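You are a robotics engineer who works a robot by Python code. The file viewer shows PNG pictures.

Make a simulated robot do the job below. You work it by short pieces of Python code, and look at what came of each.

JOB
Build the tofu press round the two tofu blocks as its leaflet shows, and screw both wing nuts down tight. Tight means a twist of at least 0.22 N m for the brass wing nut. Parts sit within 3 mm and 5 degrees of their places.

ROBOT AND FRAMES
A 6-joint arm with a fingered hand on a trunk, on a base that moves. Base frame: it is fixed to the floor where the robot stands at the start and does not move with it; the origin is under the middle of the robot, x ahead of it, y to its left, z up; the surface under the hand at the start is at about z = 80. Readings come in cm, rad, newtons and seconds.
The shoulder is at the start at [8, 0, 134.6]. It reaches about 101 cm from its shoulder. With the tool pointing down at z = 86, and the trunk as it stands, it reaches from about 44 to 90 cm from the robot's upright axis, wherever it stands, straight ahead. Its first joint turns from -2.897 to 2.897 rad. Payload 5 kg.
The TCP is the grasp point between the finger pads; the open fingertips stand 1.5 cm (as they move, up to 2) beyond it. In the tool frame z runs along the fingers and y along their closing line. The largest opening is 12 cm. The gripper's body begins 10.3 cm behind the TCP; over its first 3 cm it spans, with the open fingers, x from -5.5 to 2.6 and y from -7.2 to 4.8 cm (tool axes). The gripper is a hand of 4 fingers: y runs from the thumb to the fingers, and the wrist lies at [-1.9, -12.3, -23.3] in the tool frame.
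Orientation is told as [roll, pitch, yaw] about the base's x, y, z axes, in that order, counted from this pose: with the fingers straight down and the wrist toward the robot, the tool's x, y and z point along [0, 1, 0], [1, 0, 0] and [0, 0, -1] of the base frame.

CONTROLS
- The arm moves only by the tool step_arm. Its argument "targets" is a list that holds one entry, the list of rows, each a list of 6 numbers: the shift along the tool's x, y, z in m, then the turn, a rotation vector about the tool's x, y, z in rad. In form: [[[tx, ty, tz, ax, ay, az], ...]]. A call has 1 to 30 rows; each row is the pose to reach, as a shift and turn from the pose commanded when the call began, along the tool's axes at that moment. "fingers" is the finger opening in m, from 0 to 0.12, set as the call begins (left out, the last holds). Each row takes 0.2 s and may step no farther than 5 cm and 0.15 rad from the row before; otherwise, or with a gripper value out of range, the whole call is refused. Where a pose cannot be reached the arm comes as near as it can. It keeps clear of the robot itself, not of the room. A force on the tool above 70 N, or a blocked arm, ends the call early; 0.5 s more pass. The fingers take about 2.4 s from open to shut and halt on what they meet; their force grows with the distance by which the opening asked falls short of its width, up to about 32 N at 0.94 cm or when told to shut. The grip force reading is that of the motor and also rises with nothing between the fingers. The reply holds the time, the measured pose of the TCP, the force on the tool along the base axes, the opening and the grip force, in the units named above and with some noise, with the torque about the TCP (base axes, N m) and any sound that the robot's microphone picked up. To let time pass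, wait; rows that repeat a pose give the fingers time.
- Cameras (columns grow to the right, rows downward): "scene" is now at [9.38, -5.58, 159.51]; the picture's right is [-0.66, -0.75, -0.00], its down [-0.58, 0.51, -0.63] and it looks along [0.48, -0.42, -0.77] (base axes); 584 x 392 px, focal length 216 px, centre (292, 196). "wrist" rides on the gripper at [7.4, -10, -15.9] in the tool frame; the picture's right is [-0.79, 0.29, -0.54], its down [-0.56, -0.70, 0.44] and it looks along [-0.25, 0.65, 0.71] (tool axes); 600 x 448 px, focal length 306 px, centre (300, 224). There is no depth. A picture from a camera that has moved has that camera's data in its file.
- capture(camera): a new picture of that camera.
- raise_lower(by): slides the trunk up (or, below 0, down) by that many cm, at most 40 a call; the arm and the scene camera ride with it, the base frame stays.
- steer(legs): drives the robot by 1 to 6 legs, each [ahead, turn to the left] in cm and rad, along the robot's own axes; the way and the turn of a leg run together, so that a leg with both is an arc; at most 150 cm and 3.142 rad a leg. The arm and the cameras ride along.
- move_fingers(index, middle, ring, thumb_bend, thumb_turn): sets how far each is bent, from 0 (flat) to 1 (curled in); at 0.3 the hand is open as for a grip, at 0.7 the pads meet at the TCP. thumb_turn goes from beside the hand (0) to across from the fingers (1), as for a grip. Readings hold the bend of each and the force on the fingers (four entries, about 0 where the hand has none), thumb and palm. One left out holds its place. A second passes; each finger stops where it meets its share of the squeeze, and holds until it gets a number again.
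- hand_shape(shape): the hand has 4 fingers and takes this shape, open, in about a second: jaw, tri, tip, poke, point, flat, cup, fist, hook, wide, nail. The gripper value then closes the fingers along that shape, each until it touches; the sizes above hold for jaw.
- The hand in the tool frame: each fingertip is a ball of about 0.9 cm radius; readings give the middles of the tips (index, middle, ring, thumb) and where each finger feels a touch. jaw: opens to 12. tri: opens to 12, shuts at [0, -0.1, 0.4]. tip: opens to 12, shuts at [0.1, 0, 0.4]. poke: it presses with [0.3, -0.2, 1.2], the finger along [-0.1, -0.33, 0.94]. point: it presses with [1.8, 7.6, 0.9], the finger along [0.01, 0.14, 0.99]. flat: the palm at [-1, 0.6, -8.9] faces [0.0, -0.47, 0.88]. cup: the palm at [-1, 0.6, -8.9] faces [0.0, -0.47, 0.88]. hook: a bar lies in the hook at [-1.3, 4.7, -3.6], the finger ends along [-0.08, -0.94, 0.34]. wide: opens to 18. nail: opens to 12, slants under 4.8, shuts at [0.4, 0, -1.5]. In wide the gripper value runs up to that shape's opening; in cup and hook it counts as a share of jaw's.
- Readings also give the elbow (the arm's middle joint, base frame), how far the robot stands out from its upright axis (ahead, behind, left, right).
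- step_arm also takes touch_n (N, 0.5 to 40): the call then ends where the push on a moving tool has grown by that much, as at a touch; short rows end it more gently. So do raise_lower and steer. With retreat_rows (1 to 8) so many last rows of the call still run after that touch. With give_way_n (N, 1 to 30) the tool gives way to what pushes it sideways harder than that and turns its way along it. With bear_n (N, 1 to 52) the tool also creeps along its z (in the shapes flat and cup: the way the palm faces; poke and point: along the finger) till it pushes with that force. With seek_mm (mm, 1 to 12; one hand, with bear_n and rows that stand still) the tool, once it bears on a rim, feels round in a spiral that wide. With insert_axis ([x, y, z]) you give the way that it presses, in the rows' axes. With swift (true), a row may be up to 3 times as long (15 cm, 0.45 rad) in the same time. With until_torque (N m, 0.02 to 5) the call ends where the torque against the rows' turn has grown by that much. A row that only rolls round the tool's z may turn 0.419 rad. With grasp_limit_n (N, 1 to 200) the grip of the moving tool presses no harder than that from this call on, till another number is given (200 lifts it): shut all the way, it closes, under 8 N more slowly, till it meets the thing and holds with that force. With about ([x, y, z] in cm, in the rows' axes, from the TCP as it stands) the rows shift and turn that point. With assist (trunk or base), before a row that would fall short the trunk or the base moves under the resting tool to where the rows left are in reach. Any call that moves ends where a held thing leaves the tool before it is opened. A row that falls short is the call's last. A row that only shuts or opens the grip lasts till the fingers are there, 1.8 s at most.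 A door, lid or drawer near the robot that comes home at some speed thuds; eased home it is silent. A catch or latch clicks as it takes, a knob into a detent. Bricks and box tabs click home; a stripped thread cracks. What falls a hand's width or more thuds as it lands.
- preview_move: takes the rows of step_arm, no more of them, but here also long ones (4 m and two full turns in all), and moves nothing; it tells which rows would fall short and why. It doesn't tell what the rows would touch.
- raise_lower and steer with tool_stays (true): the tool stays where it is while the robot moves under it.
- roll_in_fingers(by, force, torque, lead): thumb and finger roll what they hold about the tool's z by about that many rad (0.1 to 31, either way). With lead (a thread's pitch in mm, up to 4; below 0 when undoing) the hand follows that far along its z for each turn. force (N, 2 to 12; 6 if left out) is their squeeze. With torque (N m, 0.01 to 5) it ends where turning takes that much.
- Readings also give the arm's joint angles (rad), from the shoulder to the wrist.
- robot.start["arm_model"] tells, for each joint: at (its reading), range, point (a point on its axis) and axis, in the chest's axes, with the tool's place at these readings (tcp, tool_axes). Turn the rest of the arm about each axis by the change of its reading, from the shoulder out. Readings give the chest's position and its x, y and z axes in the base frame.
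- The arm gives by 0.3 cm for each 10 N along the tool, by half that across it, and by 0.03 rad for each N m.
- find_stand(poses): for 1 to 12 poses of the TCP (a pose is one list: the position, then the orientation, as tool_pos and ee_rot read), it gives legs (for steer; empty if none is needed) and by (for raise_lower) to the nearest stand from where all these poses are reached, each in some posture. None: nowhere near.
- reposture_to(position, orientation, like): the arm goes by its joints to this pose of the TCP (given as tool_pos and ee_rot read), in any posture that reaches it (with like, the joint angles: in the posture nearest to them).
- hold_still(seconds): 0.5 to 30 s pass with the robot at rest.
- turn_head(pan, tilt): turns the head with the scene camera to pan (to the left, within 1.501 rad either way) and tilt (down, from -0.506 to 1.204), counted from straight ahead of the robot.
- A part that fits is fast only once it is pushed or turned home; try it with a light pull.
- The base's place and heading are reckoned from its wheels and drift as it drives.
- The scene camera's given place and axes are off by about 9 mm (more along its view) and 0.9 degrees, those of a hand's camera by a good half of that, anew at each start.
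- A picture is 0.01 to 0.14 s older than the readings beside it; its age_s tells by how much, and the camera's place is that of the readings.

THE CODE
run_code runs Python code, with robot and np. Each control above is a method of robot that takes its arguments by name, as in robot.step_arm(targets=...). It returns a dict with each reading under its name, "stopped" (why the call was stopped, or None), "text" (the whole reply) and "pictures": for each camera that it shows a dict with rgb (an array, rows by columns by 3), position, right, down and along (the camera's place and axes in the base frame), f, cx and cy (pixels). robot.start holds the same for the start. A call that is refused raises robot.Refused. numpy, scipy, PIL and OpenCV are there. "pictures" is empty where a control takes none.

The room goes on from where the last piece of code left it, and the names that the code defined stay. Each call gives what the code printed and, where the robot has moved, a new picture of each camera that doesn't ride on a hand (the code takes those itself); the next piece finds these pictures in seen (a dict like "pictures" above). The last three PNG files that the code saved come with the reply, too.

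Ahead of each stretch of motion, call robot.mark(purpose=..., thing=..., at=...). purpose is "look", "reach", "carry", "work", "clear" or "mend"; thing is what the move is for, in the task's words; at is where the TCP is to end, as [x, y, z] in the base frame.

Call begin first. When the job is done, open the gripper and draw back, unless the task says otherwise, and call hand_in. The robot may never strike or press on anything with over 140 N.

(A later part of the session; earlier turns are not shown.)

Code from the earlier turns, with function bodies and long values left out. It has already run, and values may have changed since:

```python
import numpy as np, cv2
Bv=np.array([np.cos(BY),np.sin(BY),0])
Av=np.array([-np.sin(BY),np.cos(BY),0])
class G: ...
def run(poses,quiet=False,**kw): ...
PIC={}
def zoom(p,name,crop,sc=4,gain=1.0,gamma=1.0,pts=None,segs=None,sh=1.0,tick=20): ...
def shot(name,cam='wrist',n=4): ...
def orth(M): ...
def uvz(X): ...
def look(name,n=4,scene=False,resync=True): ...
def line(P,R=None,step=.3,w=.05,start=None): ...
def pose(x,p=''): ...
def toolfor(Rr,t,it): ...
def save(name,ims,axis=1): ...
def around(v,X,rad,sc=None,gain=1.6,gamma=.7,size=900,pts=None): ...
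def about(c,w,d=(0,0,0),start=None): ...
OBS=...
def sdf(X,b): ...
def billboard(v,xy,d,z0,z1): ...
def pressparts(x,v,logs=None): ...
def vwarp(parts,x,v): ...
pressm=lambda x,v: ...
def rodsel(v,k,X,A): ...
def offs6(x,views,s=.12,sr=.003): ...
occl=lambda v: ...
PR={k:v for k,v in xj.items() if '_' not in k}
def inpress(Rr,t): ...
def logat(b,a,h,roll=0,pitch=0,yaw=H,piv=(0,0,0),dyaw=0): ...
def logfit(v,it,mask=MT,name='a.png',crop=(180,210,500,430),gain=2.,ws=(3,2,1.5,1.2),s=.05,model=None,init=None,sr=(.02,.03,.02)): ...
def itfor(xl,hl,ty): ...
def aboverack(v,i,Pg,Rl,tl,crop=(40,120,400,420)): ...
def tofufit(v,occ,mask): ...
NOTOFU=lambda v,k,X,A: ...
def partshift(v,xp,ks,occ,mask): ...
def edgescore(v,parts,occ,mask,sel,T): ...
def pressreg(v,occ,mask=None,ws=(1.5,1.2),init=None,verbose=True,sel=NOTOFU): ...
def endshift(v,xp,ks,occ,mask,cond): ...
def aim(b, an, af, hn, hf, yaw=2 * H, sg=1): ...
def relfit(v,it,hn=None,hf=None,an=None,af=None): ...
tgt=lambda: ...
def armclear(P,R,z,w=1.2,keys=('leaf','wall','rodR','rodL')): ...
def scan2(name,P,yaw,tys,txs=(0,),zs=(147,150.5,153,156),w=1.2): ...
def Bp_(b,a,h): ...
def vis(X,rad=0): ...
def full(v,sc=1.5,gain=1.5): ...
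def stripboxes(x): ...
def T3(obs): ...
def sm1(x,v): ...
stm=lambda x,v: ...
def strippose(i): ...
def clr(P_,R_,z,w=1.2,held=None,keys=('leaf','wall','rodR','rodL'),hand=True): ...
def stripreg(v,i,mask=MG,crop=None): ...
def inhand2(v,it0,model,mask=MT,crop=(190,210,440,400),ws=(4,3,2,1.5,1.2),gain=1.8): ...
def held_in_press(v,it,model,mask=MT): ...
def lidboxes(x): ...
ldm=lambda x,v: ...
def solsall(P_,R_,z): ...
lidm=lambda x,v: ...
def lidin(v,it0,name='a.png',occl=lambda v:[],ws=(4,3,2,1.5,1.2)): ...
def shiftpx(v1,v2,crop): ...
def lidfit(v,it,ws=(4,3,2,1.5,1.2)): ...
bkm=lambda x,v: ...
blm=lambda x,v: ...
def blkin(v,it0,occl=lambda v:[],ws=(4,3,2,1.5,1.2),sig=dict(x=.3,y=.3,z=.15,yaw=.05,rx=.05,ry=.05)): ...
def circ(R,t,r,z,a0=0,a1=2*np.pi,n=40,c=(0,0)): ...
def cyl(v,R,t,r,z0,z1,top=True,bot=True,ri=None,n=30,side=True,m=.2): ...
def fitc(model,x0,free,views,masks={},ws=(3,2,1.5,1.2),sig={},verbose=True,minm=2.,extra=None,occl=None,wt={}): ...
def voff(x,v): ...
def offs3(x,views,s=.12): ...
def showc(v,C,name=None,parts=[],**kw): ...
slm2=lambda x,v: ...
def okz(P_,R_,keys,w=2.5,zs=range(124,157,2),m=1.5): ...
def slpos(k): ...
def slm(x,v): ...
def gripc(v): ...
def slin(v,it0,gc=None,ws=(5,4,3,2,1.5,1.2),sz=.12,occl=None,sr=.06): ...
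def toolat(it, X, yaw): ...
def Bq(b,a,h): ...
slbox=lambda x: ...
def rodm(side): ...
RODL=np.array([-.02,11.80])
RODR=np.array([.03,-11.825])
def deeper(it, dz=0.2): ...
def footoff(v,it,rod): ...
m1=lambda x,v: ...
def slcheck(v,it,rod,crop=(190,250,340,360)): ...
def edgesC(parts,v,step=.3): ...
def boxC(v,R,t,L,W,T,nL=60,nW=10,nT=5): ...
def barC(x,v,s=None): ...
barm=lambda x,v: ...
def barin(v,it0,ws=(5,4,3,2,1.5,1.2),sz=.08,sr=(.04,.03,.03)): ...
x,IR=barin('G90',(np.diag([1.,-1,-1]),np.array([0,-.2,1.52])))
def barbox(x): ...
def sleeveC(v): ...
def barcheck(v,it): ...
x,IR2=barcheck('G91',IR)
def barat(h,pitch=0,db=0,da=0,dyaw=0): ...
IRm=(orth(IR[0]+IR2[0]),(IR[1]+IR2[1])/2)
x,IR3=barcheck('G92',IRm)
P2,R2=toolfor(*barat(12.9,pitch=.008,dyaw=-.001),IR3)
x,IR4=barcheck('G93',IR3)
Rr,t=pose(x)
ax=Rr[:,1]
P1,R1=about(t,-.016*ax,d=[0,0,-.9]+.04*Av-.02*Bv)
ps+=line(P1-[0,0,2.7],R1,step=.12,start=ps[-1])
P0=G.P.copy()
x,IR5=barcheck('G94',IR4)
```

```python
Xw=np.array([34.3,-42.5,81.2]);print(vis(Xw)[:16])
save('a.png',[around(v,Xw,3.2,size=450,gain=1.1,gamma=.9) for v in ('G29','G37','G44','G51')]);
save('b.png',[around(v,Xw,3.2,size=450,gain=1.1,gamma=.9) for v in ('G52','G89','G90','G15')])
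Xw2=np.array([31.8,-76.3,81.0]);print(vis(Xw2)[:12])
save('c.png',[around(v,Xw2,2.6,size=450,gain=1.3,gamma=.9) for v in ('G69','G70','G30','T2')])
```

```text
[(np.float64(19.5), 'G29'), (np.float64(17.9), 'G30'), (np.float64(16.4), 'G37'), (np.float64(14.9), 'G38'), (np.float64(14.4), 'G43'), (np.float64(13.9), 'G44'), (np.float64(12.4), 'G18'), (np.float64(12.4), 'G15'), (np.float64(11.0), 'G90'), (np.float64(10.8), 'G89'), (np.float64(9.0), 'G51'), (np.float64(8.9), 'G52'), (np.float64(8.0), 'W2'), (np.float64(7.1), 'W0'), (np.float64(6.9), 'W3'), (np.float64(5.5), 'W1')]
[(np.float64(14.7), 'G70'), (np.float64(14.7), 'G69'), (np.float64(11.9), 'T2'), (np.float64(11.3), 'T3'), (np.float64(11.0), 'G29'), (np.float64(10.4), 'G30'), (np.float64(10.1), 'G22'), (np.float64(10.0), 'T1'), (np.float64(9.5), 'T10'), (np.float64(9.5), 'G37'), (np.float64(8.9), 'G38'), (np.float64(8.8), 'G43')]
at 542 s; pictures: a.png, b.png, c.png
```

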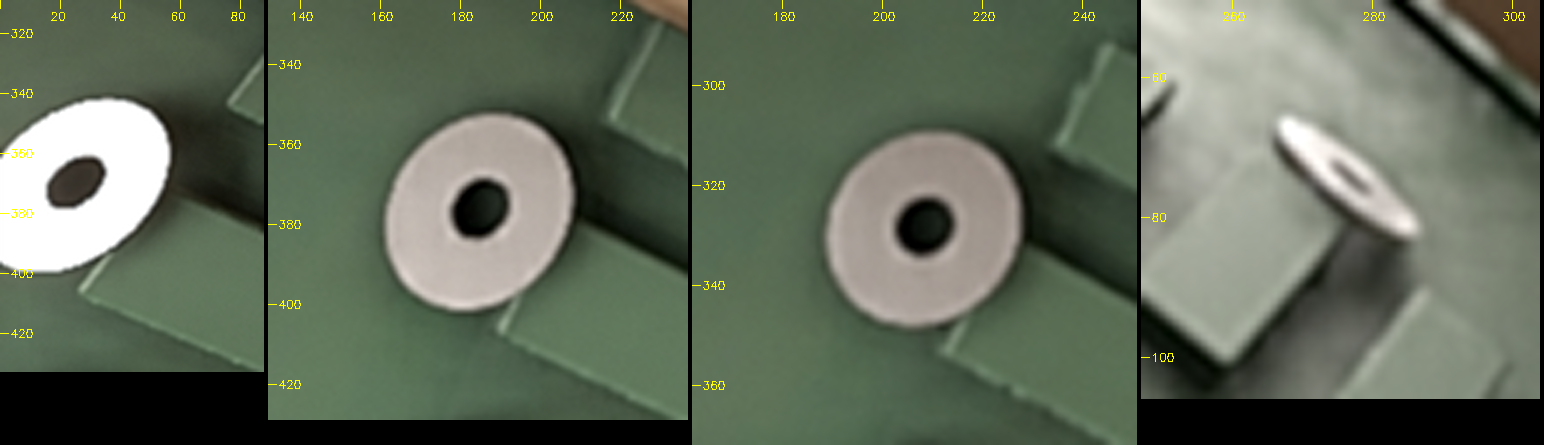

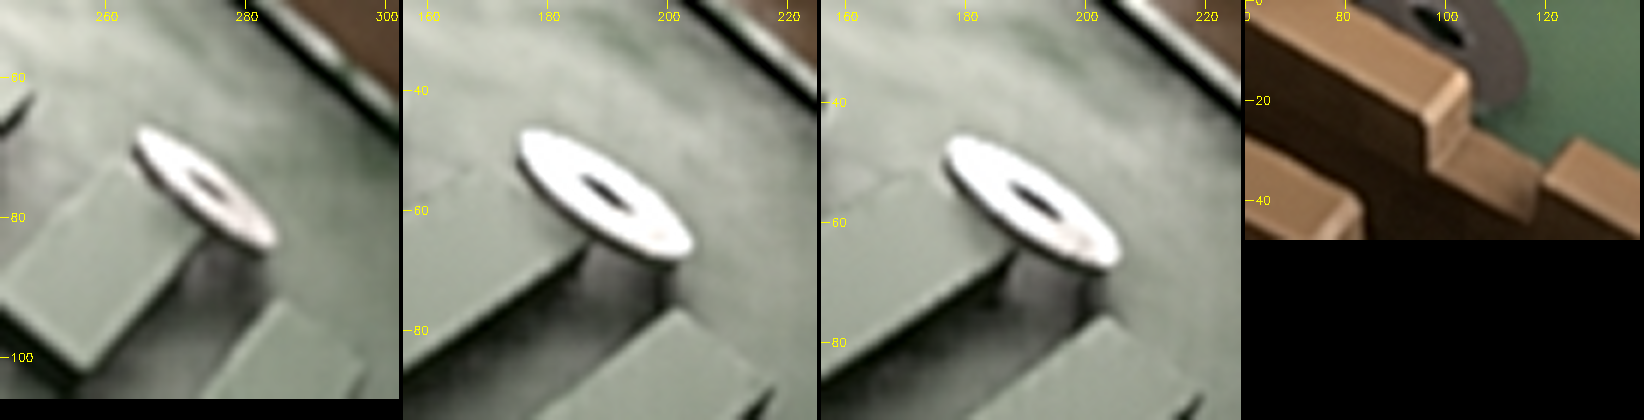

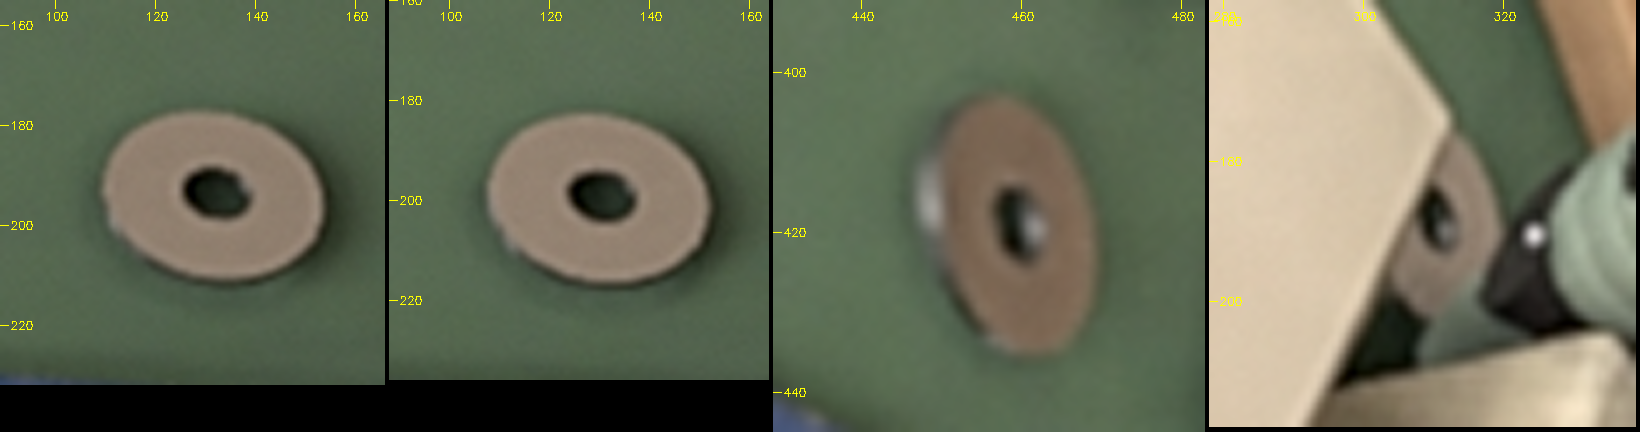

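```python
def washC(x,v,s=None,bot=True):
    s=s or x;R,t=pose(x);return cyl(v,R,t+voff(x,v),s['r'],0,s['T'],side=False,ri=s['ri'],bot=bot)
w2=dict(x=31.8,y=-76.3,z=80.86,yaw=0,rx=0,ry=0,r=1.4,ri=.43,T=.3)
vs=['G69','G70','G30','G29','G37','G22','T1'];x,ks,s2=offs3(w2,vs);s2.update(z=.02,r=.1,ri=.05,T=.1)
x=fitc(washC,x,['x','y','z','r','ri','T']+ks,vs,ws=(5,4,3,2,1.5,1.2),sig=s2);w2={k:float(x[k]) for k in w2}
save('b.png',[showc(v,washC(x,v),sc=8,gain=1.3) for v in ('G69','G30','G29')])
w1=dict(w2);w1.update(x=34.3,y=-42.45,z=81.15,rx=-.15,ry=0)
vs=['G29','G30','G37','G38','G43','G44','G89','G90','G51'];x,ks,s2=offs3(w1,vs);s2.update(z=.3,rx=.3,ry=.3)
x=fitc(lambda x,v:washC(x,v,w2,bot=False),x,['x','y','z','rx','ry']+ks,vs,ws=(6,5,4,3,2,1.5,1.2),sig=s2);w1={k:float(x[k]) for k in w1}
save('a.png',[showc(v,washC(x,v,w2),sc=6,gain=1.1) for v in ('G37','G44','G89','G51')]);n=pose(w1)[0][:,2];print('normal uvz',uvz(n),np.arccos(n[2]),uvz(pose(w1)[1]))
for obs in ([('G44',211.5,353.5),('G37',189.5,406.5)],):pass
print([np.round(uvz(T3(o)),2) for o in ([('G44',211.5,353.5),('G37',189.5,406.5),('G51',261,71)],[('G44',234.5,312),('G37',217,354),('G51',287.5,90)])])
```

```text
x=31.809(0.050) y=-76.615(0.069) z=80.862(0.020) r=1.313(0.015) ri=0.409(0.018) T=0.084(0.045) {'G69': (76, 0.2), 'G70': (76, 0.2), 'G30': (75, 0.2), 'G29': (76, 0.17), 'G37': (76, 0.3), 'G22': (43, 0.22), 'T1': (74, 0.21)}
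x=34.288(0.044) y=-42.505(0.049) z=81.325(0.080) rx=-0.191(0.010) ry=0.035(0.010) {'G29': (43, 0.34), 'G30': (48, 0.33), 'G37': (52, 0.13), 'G38': (52, 0.12), 'G43': (52, 0.21), 'G44': (52, 0.23), 'G89': (46, 0.55), 'G90': (47, 0.64), 'G51': (42, 0.51)}
normal uvz [-0.04  0.19  0.98] 0.19411316181249025 [ 47.39 -27.14  81.32]
[ 32.59 -43.06  81.32] uvz [ 46.01 -28.27  81.32] [[-0.5, 0.8], [-1.0, 2.9], [1.7, 1.3]]
[ 35.61 -44.17  81.59] uvz [ 49.23 -28.21  81.59] [[-0.4, -0.3], [0.0, 1.3], [0.4, 0.3]]
[array([ 46.01, -28.27,  81.32]), array([ 49.23, -28.21,  81.59])]
at 542 s; pictures: b.png, a.png
```

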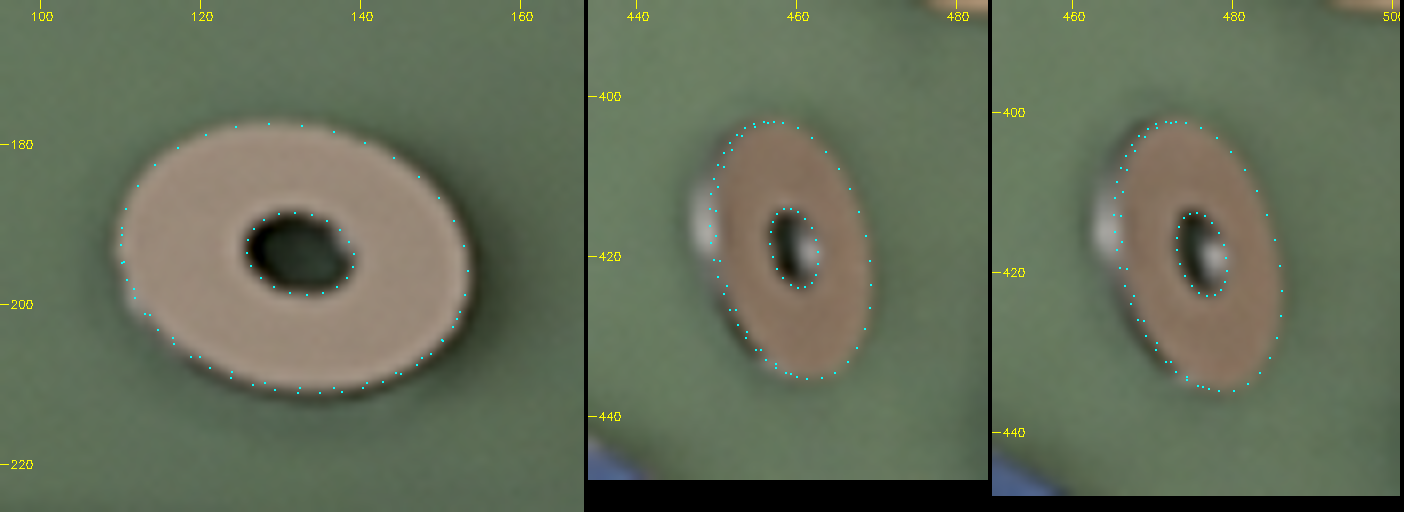

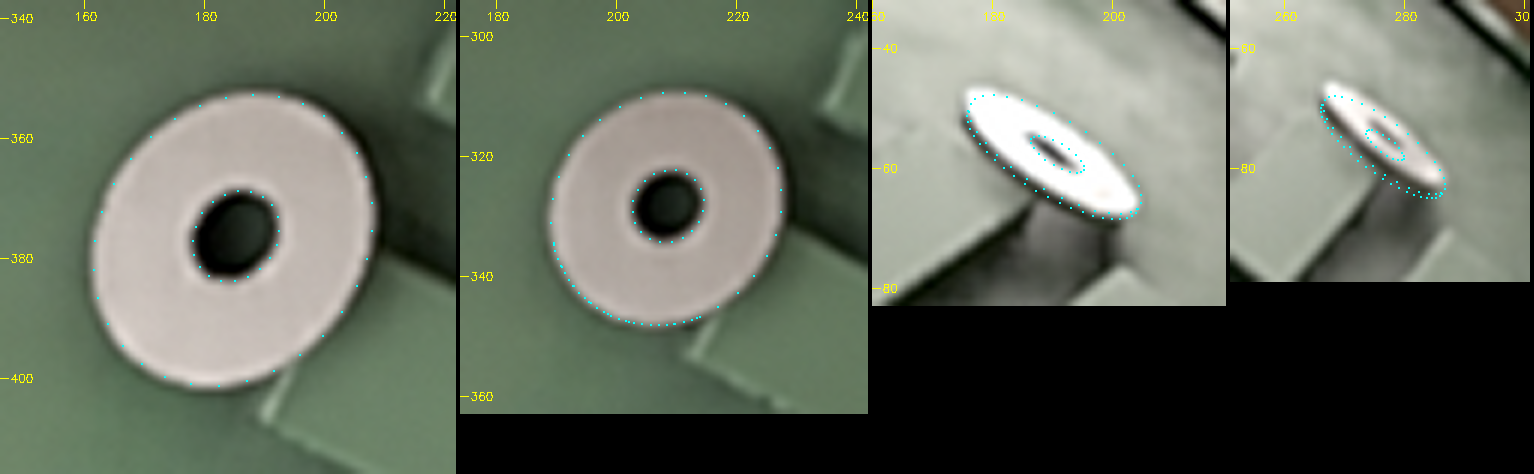

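```python
import inspect
import types
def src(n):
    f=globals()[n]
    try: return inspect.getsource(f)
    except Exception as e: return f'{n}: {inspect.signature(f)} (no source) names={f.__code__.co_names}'
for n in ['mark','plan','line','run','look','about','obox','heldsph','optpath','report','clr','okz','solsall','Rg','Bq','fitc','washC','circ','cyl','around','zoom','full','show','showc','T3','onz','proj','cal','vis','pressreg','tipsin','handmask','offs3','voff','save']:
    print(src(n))
```

```text
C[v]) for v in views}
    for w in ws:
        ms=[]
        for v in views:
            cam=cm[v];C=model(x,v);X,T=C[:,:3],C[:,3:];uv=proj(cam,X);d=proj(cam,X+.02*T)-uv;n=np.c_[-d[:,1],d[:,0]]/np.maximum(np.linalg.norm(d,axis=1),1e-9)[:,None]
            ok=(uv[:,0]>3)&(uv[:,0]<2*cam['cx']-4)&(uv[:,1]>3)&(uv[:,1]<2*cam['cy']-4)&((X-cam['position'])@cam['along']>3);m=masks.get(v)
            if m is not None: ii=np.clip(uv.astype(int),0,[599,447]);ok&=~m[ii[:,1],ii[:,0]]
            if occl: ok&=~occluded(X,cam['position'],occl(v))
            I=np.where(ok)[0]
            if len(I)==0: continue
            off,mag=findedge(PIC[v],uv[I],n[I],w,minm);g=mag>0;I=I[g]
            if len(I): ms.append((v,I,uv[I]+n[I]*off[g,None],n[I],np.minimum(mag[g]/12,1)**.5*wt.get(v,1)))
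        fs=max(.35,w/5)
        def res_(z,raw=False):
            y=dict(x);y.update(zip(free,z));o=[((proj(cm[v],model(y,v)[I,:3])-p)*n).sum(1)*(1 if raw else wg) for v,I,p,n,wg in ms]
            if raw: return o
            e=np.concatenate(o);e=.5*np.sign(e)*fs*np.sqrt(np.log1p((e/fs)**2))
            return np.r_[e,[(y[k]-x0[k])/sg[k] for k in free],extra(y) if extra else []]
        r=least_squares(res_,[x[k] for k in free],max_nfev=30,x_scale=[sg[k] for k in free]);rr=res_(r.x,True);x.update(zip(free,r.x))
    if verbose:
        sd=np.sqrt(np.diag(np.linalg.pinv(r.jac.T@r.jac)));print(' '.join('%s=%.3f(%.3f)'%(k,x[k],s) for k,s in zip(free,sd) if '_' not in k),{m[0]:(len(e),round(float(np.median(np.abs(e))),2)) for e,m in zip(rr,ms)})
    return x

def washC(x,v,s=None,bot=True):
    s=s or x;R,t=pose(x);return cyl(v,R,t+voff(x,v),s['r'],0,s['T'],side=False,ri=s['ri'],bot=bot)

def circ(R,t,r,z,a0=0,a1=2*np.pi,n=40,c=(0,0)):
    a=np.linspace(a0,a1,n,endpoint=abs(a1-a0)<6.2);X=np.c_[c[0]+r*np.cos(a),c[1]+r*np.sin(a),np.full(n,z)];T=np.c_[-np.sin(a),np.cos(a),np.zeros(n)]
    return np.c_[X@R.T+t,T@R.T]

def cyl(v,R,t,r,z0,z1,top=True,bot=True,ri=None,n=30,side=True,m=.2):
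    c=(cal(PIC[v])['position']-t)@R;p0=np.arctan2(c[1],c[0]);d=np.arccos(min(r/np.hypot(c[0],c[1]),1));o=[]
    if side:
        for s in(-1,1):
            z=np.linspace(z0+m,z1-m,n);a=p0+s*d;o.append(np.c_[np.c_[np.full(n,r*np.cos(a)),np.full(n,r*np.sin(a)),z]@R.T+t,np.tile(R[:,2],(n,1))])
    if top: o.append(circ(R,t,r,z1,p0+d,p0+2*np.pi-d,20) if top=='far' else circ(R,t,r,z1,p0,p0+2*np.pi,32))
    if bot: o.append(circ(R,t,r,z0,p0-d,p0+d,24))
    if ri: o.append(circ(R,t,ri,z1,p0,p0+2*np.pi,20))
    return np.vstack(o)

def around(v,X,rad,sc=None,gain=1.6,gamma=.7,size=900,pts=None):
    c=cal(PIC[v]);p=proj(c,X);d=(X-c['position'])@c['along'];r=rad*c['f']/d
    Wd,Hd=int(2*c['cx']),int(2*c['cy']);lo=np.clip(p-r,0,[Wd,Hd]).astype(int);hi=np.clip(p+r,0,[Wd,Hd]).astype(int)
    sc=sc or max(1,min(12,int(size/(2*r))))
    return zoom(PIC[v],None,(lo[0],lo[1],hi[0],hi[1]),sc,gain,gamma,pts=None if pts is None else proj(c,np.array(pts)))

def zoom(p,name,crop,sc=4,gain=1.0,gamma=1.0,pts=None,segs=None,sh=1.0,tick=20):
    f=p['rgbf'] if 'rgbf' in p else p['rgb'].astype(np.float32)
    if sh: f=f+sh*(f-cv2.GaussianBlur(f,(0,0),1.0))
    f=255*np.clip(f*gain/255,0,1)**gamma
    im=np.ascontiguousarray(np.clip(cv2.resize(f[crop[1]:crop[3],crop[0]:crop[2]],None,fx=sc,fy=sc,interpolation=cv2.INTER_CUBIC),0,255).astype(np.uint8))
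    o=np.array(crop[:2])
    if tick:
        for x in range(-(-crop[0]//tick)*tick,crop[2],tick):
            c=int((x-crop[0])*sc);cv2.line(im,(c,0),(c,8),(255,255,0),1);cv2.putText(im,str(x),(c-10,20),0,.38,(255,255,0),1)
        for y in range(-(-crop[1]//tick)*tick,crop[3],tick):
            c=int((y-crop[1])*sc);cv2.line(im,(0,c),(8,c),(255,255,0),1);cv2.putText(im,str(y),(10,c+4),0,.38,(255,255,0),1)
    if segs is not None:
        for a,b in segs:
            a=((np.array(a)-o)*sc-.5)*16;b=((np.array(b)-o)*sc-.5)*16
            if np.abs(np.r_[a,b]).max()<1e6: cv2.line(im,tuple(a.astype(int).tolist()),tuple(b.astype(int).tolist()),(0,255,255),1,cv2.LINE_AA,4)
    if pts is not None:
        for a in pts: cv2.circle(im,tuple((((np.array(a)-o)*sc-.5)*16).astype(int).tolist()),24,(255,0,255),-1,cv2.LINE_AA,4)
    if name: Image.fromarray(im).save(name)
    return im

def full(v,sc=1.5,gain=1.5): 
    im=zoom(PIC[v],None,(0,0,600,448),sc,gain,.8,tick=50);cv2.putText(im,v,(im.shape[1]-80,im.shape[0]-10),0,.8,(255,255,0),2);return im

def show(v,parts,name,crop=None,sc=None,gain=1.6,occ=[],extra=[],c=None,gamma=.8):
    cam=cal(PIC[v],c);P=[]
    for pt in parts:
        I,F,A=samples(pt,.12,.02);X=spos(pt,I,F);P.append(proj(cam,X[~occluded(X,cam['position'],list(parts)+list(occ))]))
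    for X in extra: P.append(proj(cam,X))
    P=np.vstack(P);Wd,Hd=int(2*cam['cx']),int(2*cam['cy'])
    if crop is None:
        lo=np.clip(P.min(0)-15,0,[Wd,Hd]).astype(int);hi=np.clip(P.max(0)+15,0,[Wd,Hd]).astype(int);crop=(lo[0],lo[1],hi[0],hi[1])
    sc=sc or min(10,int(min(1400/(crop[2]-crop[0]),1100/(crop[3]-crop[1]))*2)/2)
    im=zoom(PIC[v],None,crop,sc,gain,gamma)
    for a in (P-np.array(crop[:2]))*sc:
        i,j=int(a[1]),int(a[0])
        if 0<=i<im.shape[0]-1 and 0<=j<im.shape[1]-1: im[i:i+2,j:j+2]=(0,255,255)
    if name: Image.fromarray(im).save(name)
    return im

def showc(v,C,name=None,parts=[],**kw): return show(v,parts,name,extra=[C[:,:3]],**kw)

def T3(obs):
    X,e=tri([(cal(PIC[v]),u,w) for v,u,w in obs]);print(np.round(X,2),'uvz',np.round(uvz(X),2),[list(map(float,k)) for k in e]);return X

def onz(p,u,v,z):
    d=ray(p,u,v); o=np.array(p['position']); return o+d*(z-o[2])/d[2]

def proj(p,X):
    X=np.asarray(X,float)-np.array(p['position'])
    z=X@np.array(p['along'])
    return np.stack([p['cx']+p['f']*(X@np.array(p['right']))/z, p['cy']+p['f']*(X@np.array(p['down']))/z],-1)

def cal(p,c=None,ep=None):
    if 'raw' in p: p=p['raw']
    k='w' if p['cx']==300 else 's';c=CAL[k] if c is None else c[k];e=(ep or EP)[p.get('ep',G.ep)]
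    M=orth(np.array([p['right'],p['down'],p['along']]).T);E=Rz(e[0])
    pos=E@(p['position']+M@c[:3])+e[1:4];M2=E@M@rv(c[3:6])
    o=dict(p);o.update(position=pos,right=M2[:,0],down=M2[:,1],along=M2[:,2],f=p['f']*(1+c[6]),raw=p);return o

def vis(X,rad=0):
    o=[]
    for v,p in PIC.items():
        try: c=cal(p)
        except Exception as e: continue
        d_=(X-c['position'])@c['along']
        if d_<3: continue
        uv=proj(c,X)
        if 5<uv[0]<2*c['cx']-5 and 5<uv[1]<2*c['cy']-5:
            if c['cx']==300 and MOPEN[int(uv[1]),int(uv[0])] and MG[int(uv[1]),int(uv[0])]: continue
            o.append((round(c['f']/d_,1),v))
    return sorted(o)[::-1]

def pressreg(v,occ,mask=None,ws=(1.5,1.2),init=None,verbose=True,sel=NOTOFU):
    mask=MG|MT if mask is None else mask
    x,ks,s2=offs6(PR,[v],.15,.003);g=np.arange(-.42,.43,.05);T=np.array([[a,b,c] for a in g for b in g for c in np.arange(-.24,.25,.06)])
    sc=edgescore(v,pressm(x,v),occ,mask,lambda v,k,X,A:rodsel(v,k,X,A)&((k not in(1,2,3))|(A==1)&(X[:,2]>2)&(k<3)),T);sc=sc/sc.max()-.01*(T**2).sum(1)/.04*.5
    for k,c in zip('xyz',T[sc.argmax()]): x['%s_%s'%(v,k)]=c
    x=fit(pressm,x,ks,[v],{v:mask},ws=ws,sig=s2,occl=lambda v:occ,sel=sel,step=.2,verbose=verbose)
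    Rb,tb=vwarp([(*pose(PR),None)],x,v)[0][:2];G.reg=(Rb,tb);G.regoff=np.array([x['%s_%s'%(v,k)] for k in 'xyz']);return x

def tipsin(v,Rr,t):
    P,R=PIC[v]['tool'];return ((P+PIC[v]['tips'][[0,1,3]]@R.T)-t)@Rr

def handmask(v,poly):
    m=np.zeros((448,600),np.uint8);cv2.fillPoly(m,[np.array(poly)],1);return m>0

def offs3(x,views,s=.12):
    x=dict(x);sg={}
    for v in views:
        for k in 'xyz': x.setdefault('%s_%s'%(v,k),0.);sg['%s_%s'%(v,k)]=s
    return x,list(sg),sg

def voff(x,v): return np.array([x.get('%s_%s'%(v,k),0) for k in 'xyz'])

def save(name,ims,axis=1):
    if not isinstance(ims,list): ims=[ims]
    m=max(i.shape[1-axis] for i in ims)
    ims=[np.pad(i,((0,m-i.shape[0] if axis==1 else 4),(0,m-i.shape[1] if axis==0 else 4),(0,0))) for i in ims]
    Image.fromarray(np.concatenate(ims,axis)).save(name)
at 542 s; pictures: none, as the robot has not moved
```

View /tmp

```text
4.0K	/tmp
```

```python
print(list(PIC.keys()))
p=shot('S100','scene',6);p['ep']=G.ep
save('a.png',full('G94',2))
im=zoom(PIC['S100'],None,(0,0,584,392),2.4,1.2,.9,tick=50);save('b.png',im)
import glob;print([f for f in glob.glob('*.png')][:80])
```

```text
['W0', 'S2', 'W1', 'W2', 'S3', 'W3', 'S4', 'S0', 'S1', 'W4', 'W5', 'W5s', 'W6', 'W6s', 'W7', 'W7s', 'W8', 'W9', 'W10', 'W11', 'W11s', 'W12', 'W13', 'W13s', 'W14', 'W14s', 'W15', 'W15s', 'W16', 'W16s', 'W17', 'W17s', 'W18', 'W19', 'W20', 'W21', 'W21s', 'W22', 'W22s', 'W23', 'W24', 'W25', 'T1', 'T1s', 'T2', 'T3', 'T4', 'T4s', 'T5', 'T6', 'T7', 'T8', 'T9', 'L1', 'L1s', 'T10', 'T11', 'T12', 'T13', 'T14', 'T14s', 'G1', 'G1s', 'G2', 'G3', 'G4', 'G5', 'G6', 'G7', 'G8', 'G9', 'G10', 'G11', 'G12', 'G13', 'G14', 'G15', 'G16', 'G17', 'G18', 'G19', 'G20', 'G21', 'G22', 'G23', 'G24', 'G25', 'G26', 'G27', 'G28', 'G29', 'G30', 'G31', 'G32',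 'G33', 'G34', 'G35', 'G36', 'G37', 'G38', 'G39', 'G40', 'G41', 'G42', 'G43', 'G44', 'G45', 'G46', 'G47', 'G48', 'G49', 'G50', 'G51', 'G52', 'G53', 'G54', 'G55', 'G56', 'G57', 'G58', 'G59', 'G60', 'G61', 'G62', 'G63', 'G64', 'G65', 'G66', 'G67', 'G68', 'G69', 'G70', 'G71', 'G72', 'G73', 'G74', 'G75', 'G76', 'G77', 'G78', 'G78s', 'G79', 'G80', 'G81', 'G82', 'G83', 'G84', 'G85', 'G86', 'G87', 'G88', 'G89', 'G90', 'G91', 'G92', 'G93', 'G94']
['a.png', 'c.png', 'b.png']
at 542 s; pictures: a.png, b.png
```

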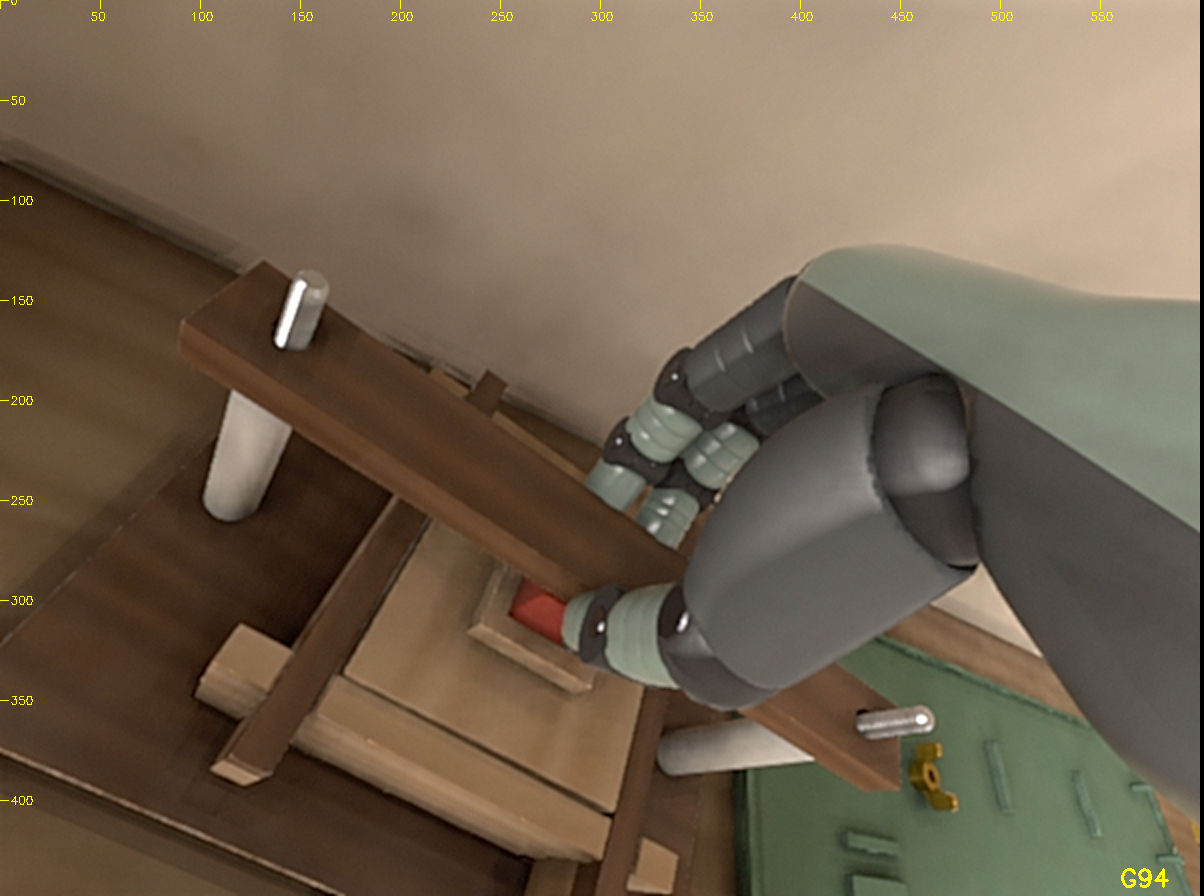

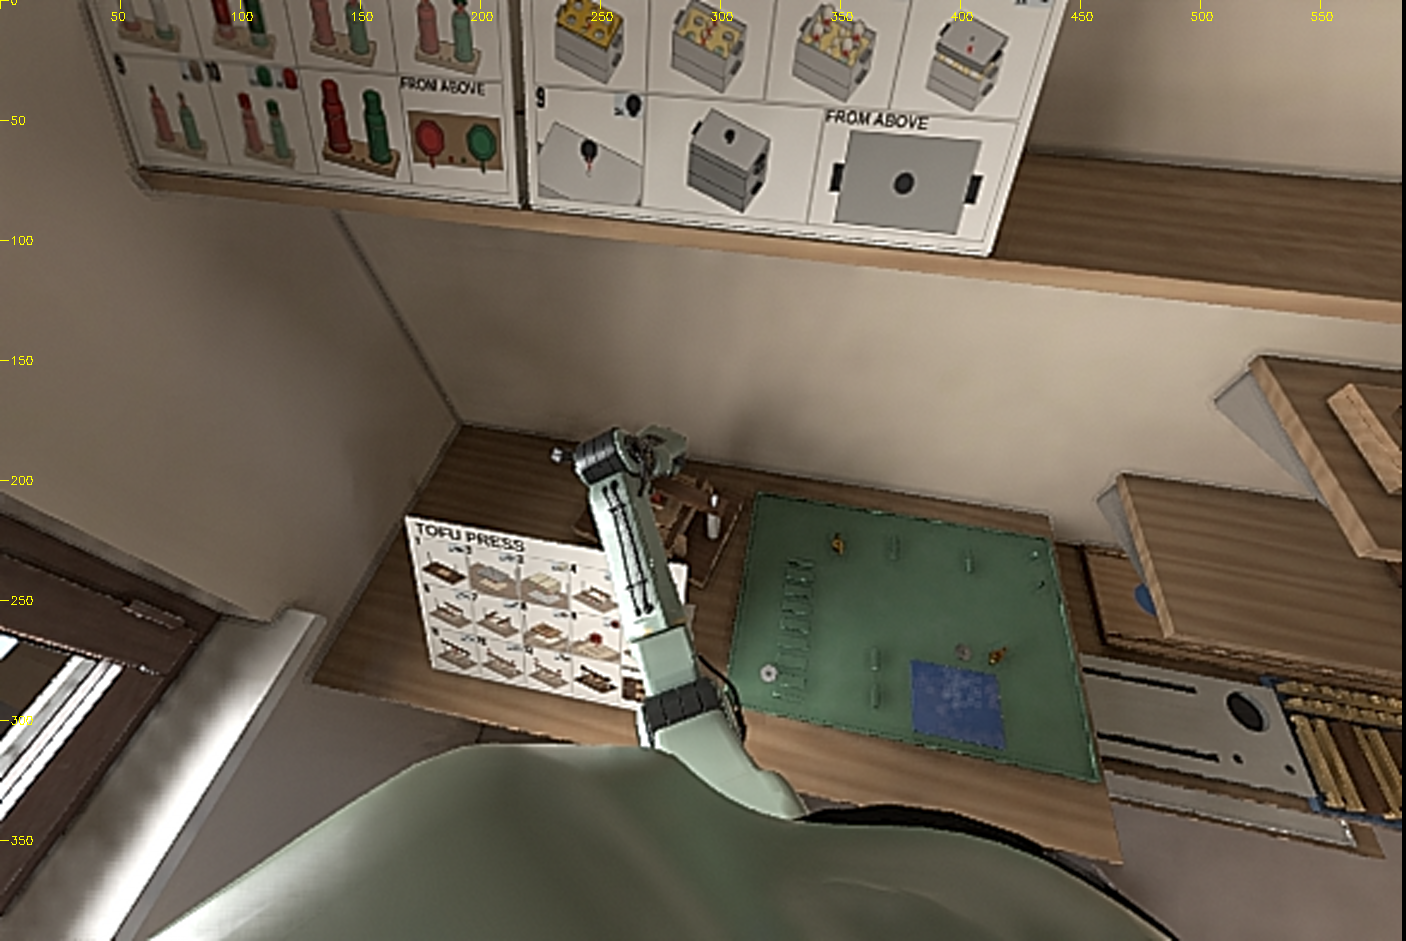

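```python
save('a.png',full('L1',2.2,1.0))
N1=np.array([54.94,-61.67,81.6]);N2=np.array([29.93,-81.34,81.6]);WA1=np.array([34.29,-42.50,81.41]);WA2=np.array([31.8,-76.35,81.15])
for X in (N1,N2,WA1,WA2): print(vis(X)[:12])
save('b.png',[around(v,N1,3,size=450) for _,v in vis(N1)[:4]])
save('c.png',[around(v,N2,3,size=450) for _,v in vis(N2)[:4]])
```

```text
[(np.float64(14.4), 'W8'), (np.float64(14.3), 'W9'), (np.float64(13.1), 'W10'), (np.float64(11.4), 'W7'), (np.float64(10.3), 'G21'), (np.float64(9.8), 'G22'), (np.float64(9.6), 'G29'), (np.float64(9.4), 'G88'), (np.float64(9.2), 'G30'), (np.float64(8.6), 'G42'), (np.float64(8.6), 'G41'), (np.float64(8.4), 'G39')]
[(np.float64(13.1), 'G69'), (np.float64(13.0), 'G70'), (np.float64(10.7), 'G29'), (np.float64(10.2), 'G30'), (np.float64(9.3), 'G37'), (np.float64(9.2), 'T1'), (np.float64(8.6), 'G43'), (np.float64(8.6), 'G38'), (np.float64(8.4), 'G44'), (np.float64(7.2), 'L1'), (np.float64(6.1), 'W0'), (np.float64(4.9), 'W1')]
[(np.float64(19.7), 'G29'), (np.float64(18.0), 'G30'), (np.float64(16.6), 'G37'), (np.float64(15.1), 'G38'), (np.float64(14.6), 'G43'), (np.float64(14.0), 'G44'), (np.float64(12.4), 'G15'), (np.float64(11.0), 'G90'), (np.float64(10.9), 'G89'), (np.float64(9.0), 'G52'), (np.float64(9.0), 'G51'), (np.float64(8.0), 'W2')]
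[(np.float64(14.8), 'G70'), (np.float64(14.8), 'G69'), (np.float64(11.9), 'T2'), (np.float64(11.3), 'T3'), (np.float64(11.0), 'G29'), (np.float64(10.4), 'G30'), (np.float64(10.1), 'G22'), (np.float64(10.0), 'T1'), (np.float64(9.5), 'T10'), (np.float64(9.5), 'G37'), (np.float64(8.9), 'G43'), (np.float64(8.9), 'G38')]
at 542 s; pictures: a.png, b.png, c.png
```

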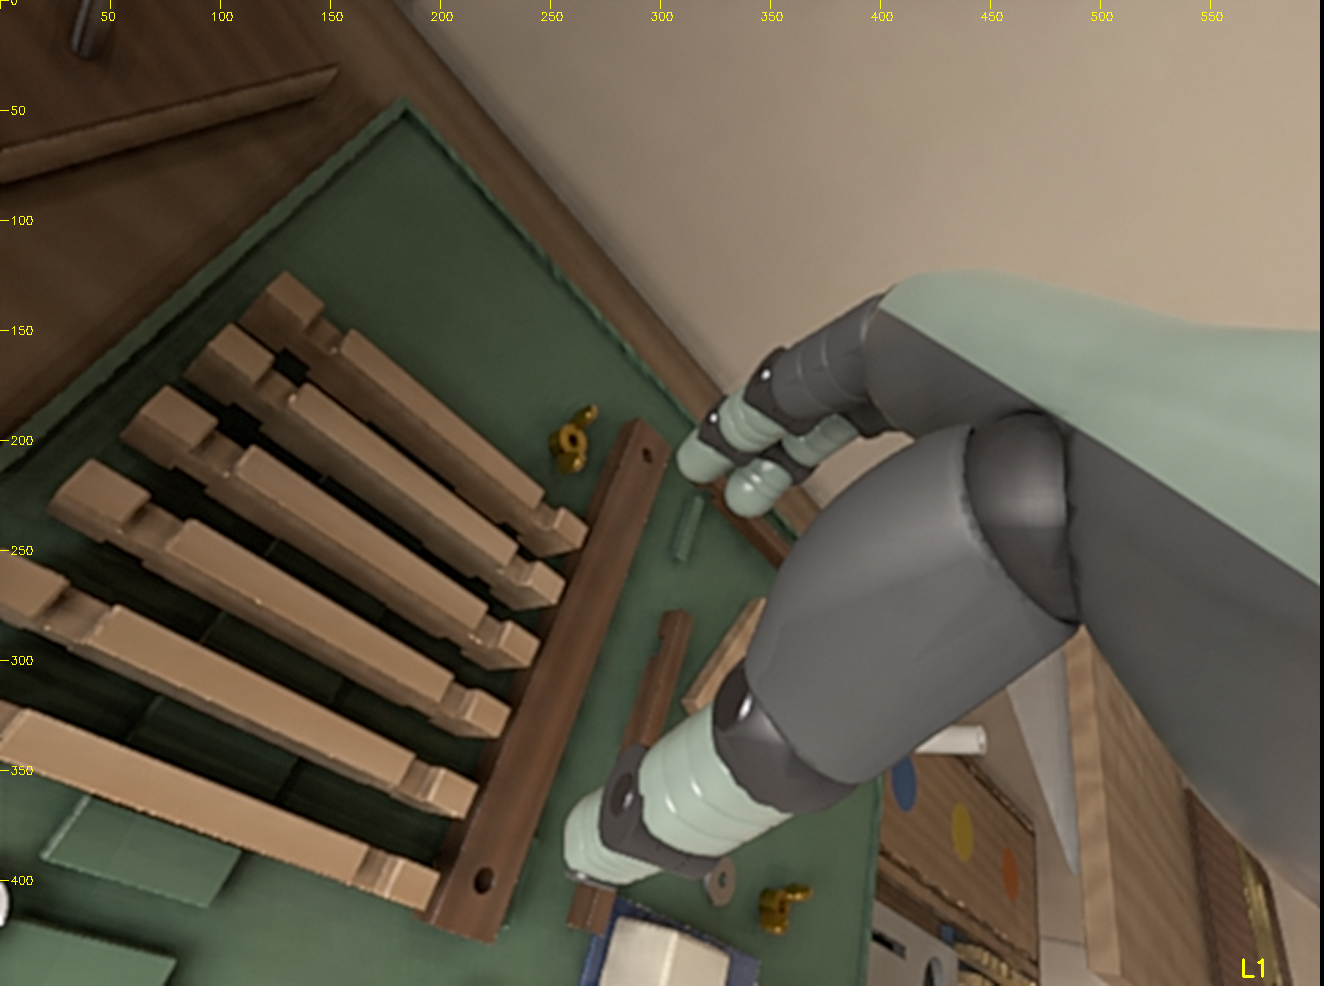

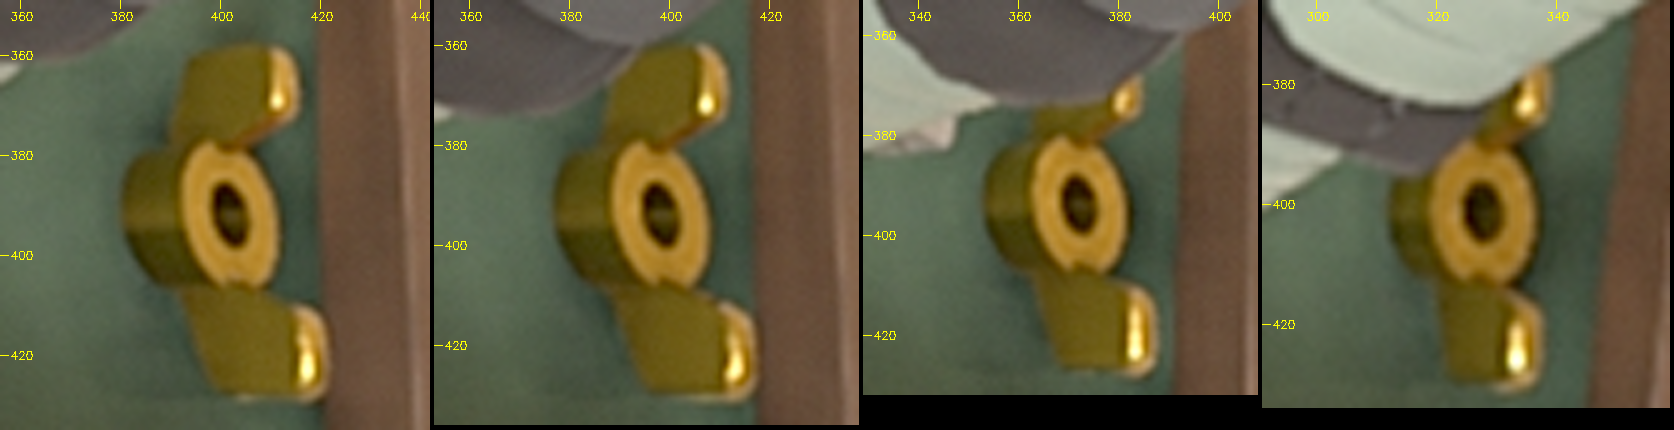

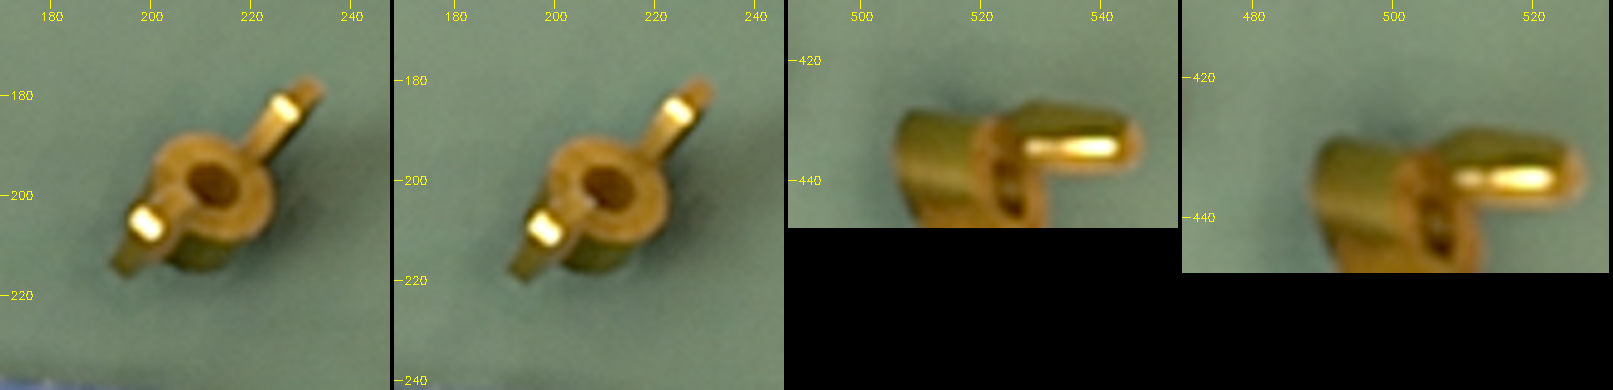

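```python
Rl,tl_,lo_,hi_=OBS['leaf'];cl_=tl_+Rl@((lo_+hi_)/2);print(cl_,lo_,hi_)
vs=vis(cl_);print(vs[:14])
save('a.png',[full(v,1.3,1.0) for _,v in vs[:2]])
save('b.png',[full(v,1.3,1.0) for v in ['W1','W2']])
save('c.png',[full(v,1.3,1.0) for v in ['W3','W0']])
```

```text
[45.35 -8.81 93.4 ] [ 0.   0.  -0.1] [42.12 30.23  0.1 ]
[(np.float64(13.3), 'W19'), (np.float64(13.1), 'W17'), (np.float64(10.2), 'G18'), (np.float64(10.2), 'G17'), (np.float64(10.1), 'G19'), (np.float64(10.1), 'G16'), (np.float64(10.0), 'G15'), (np.float64(9.7), 'G20'), (np.float64(7.8), 'W3'), (np.float64(7.6), 'W12'), (np.float64(3.7), 'S1'), (np.float64(3.2), 'S0'), (np.float64(2.9), 'W14s'), (np.float64(2.9), 'W13s')]
at 542 s; pictures: a.png, b.png, c.png
```

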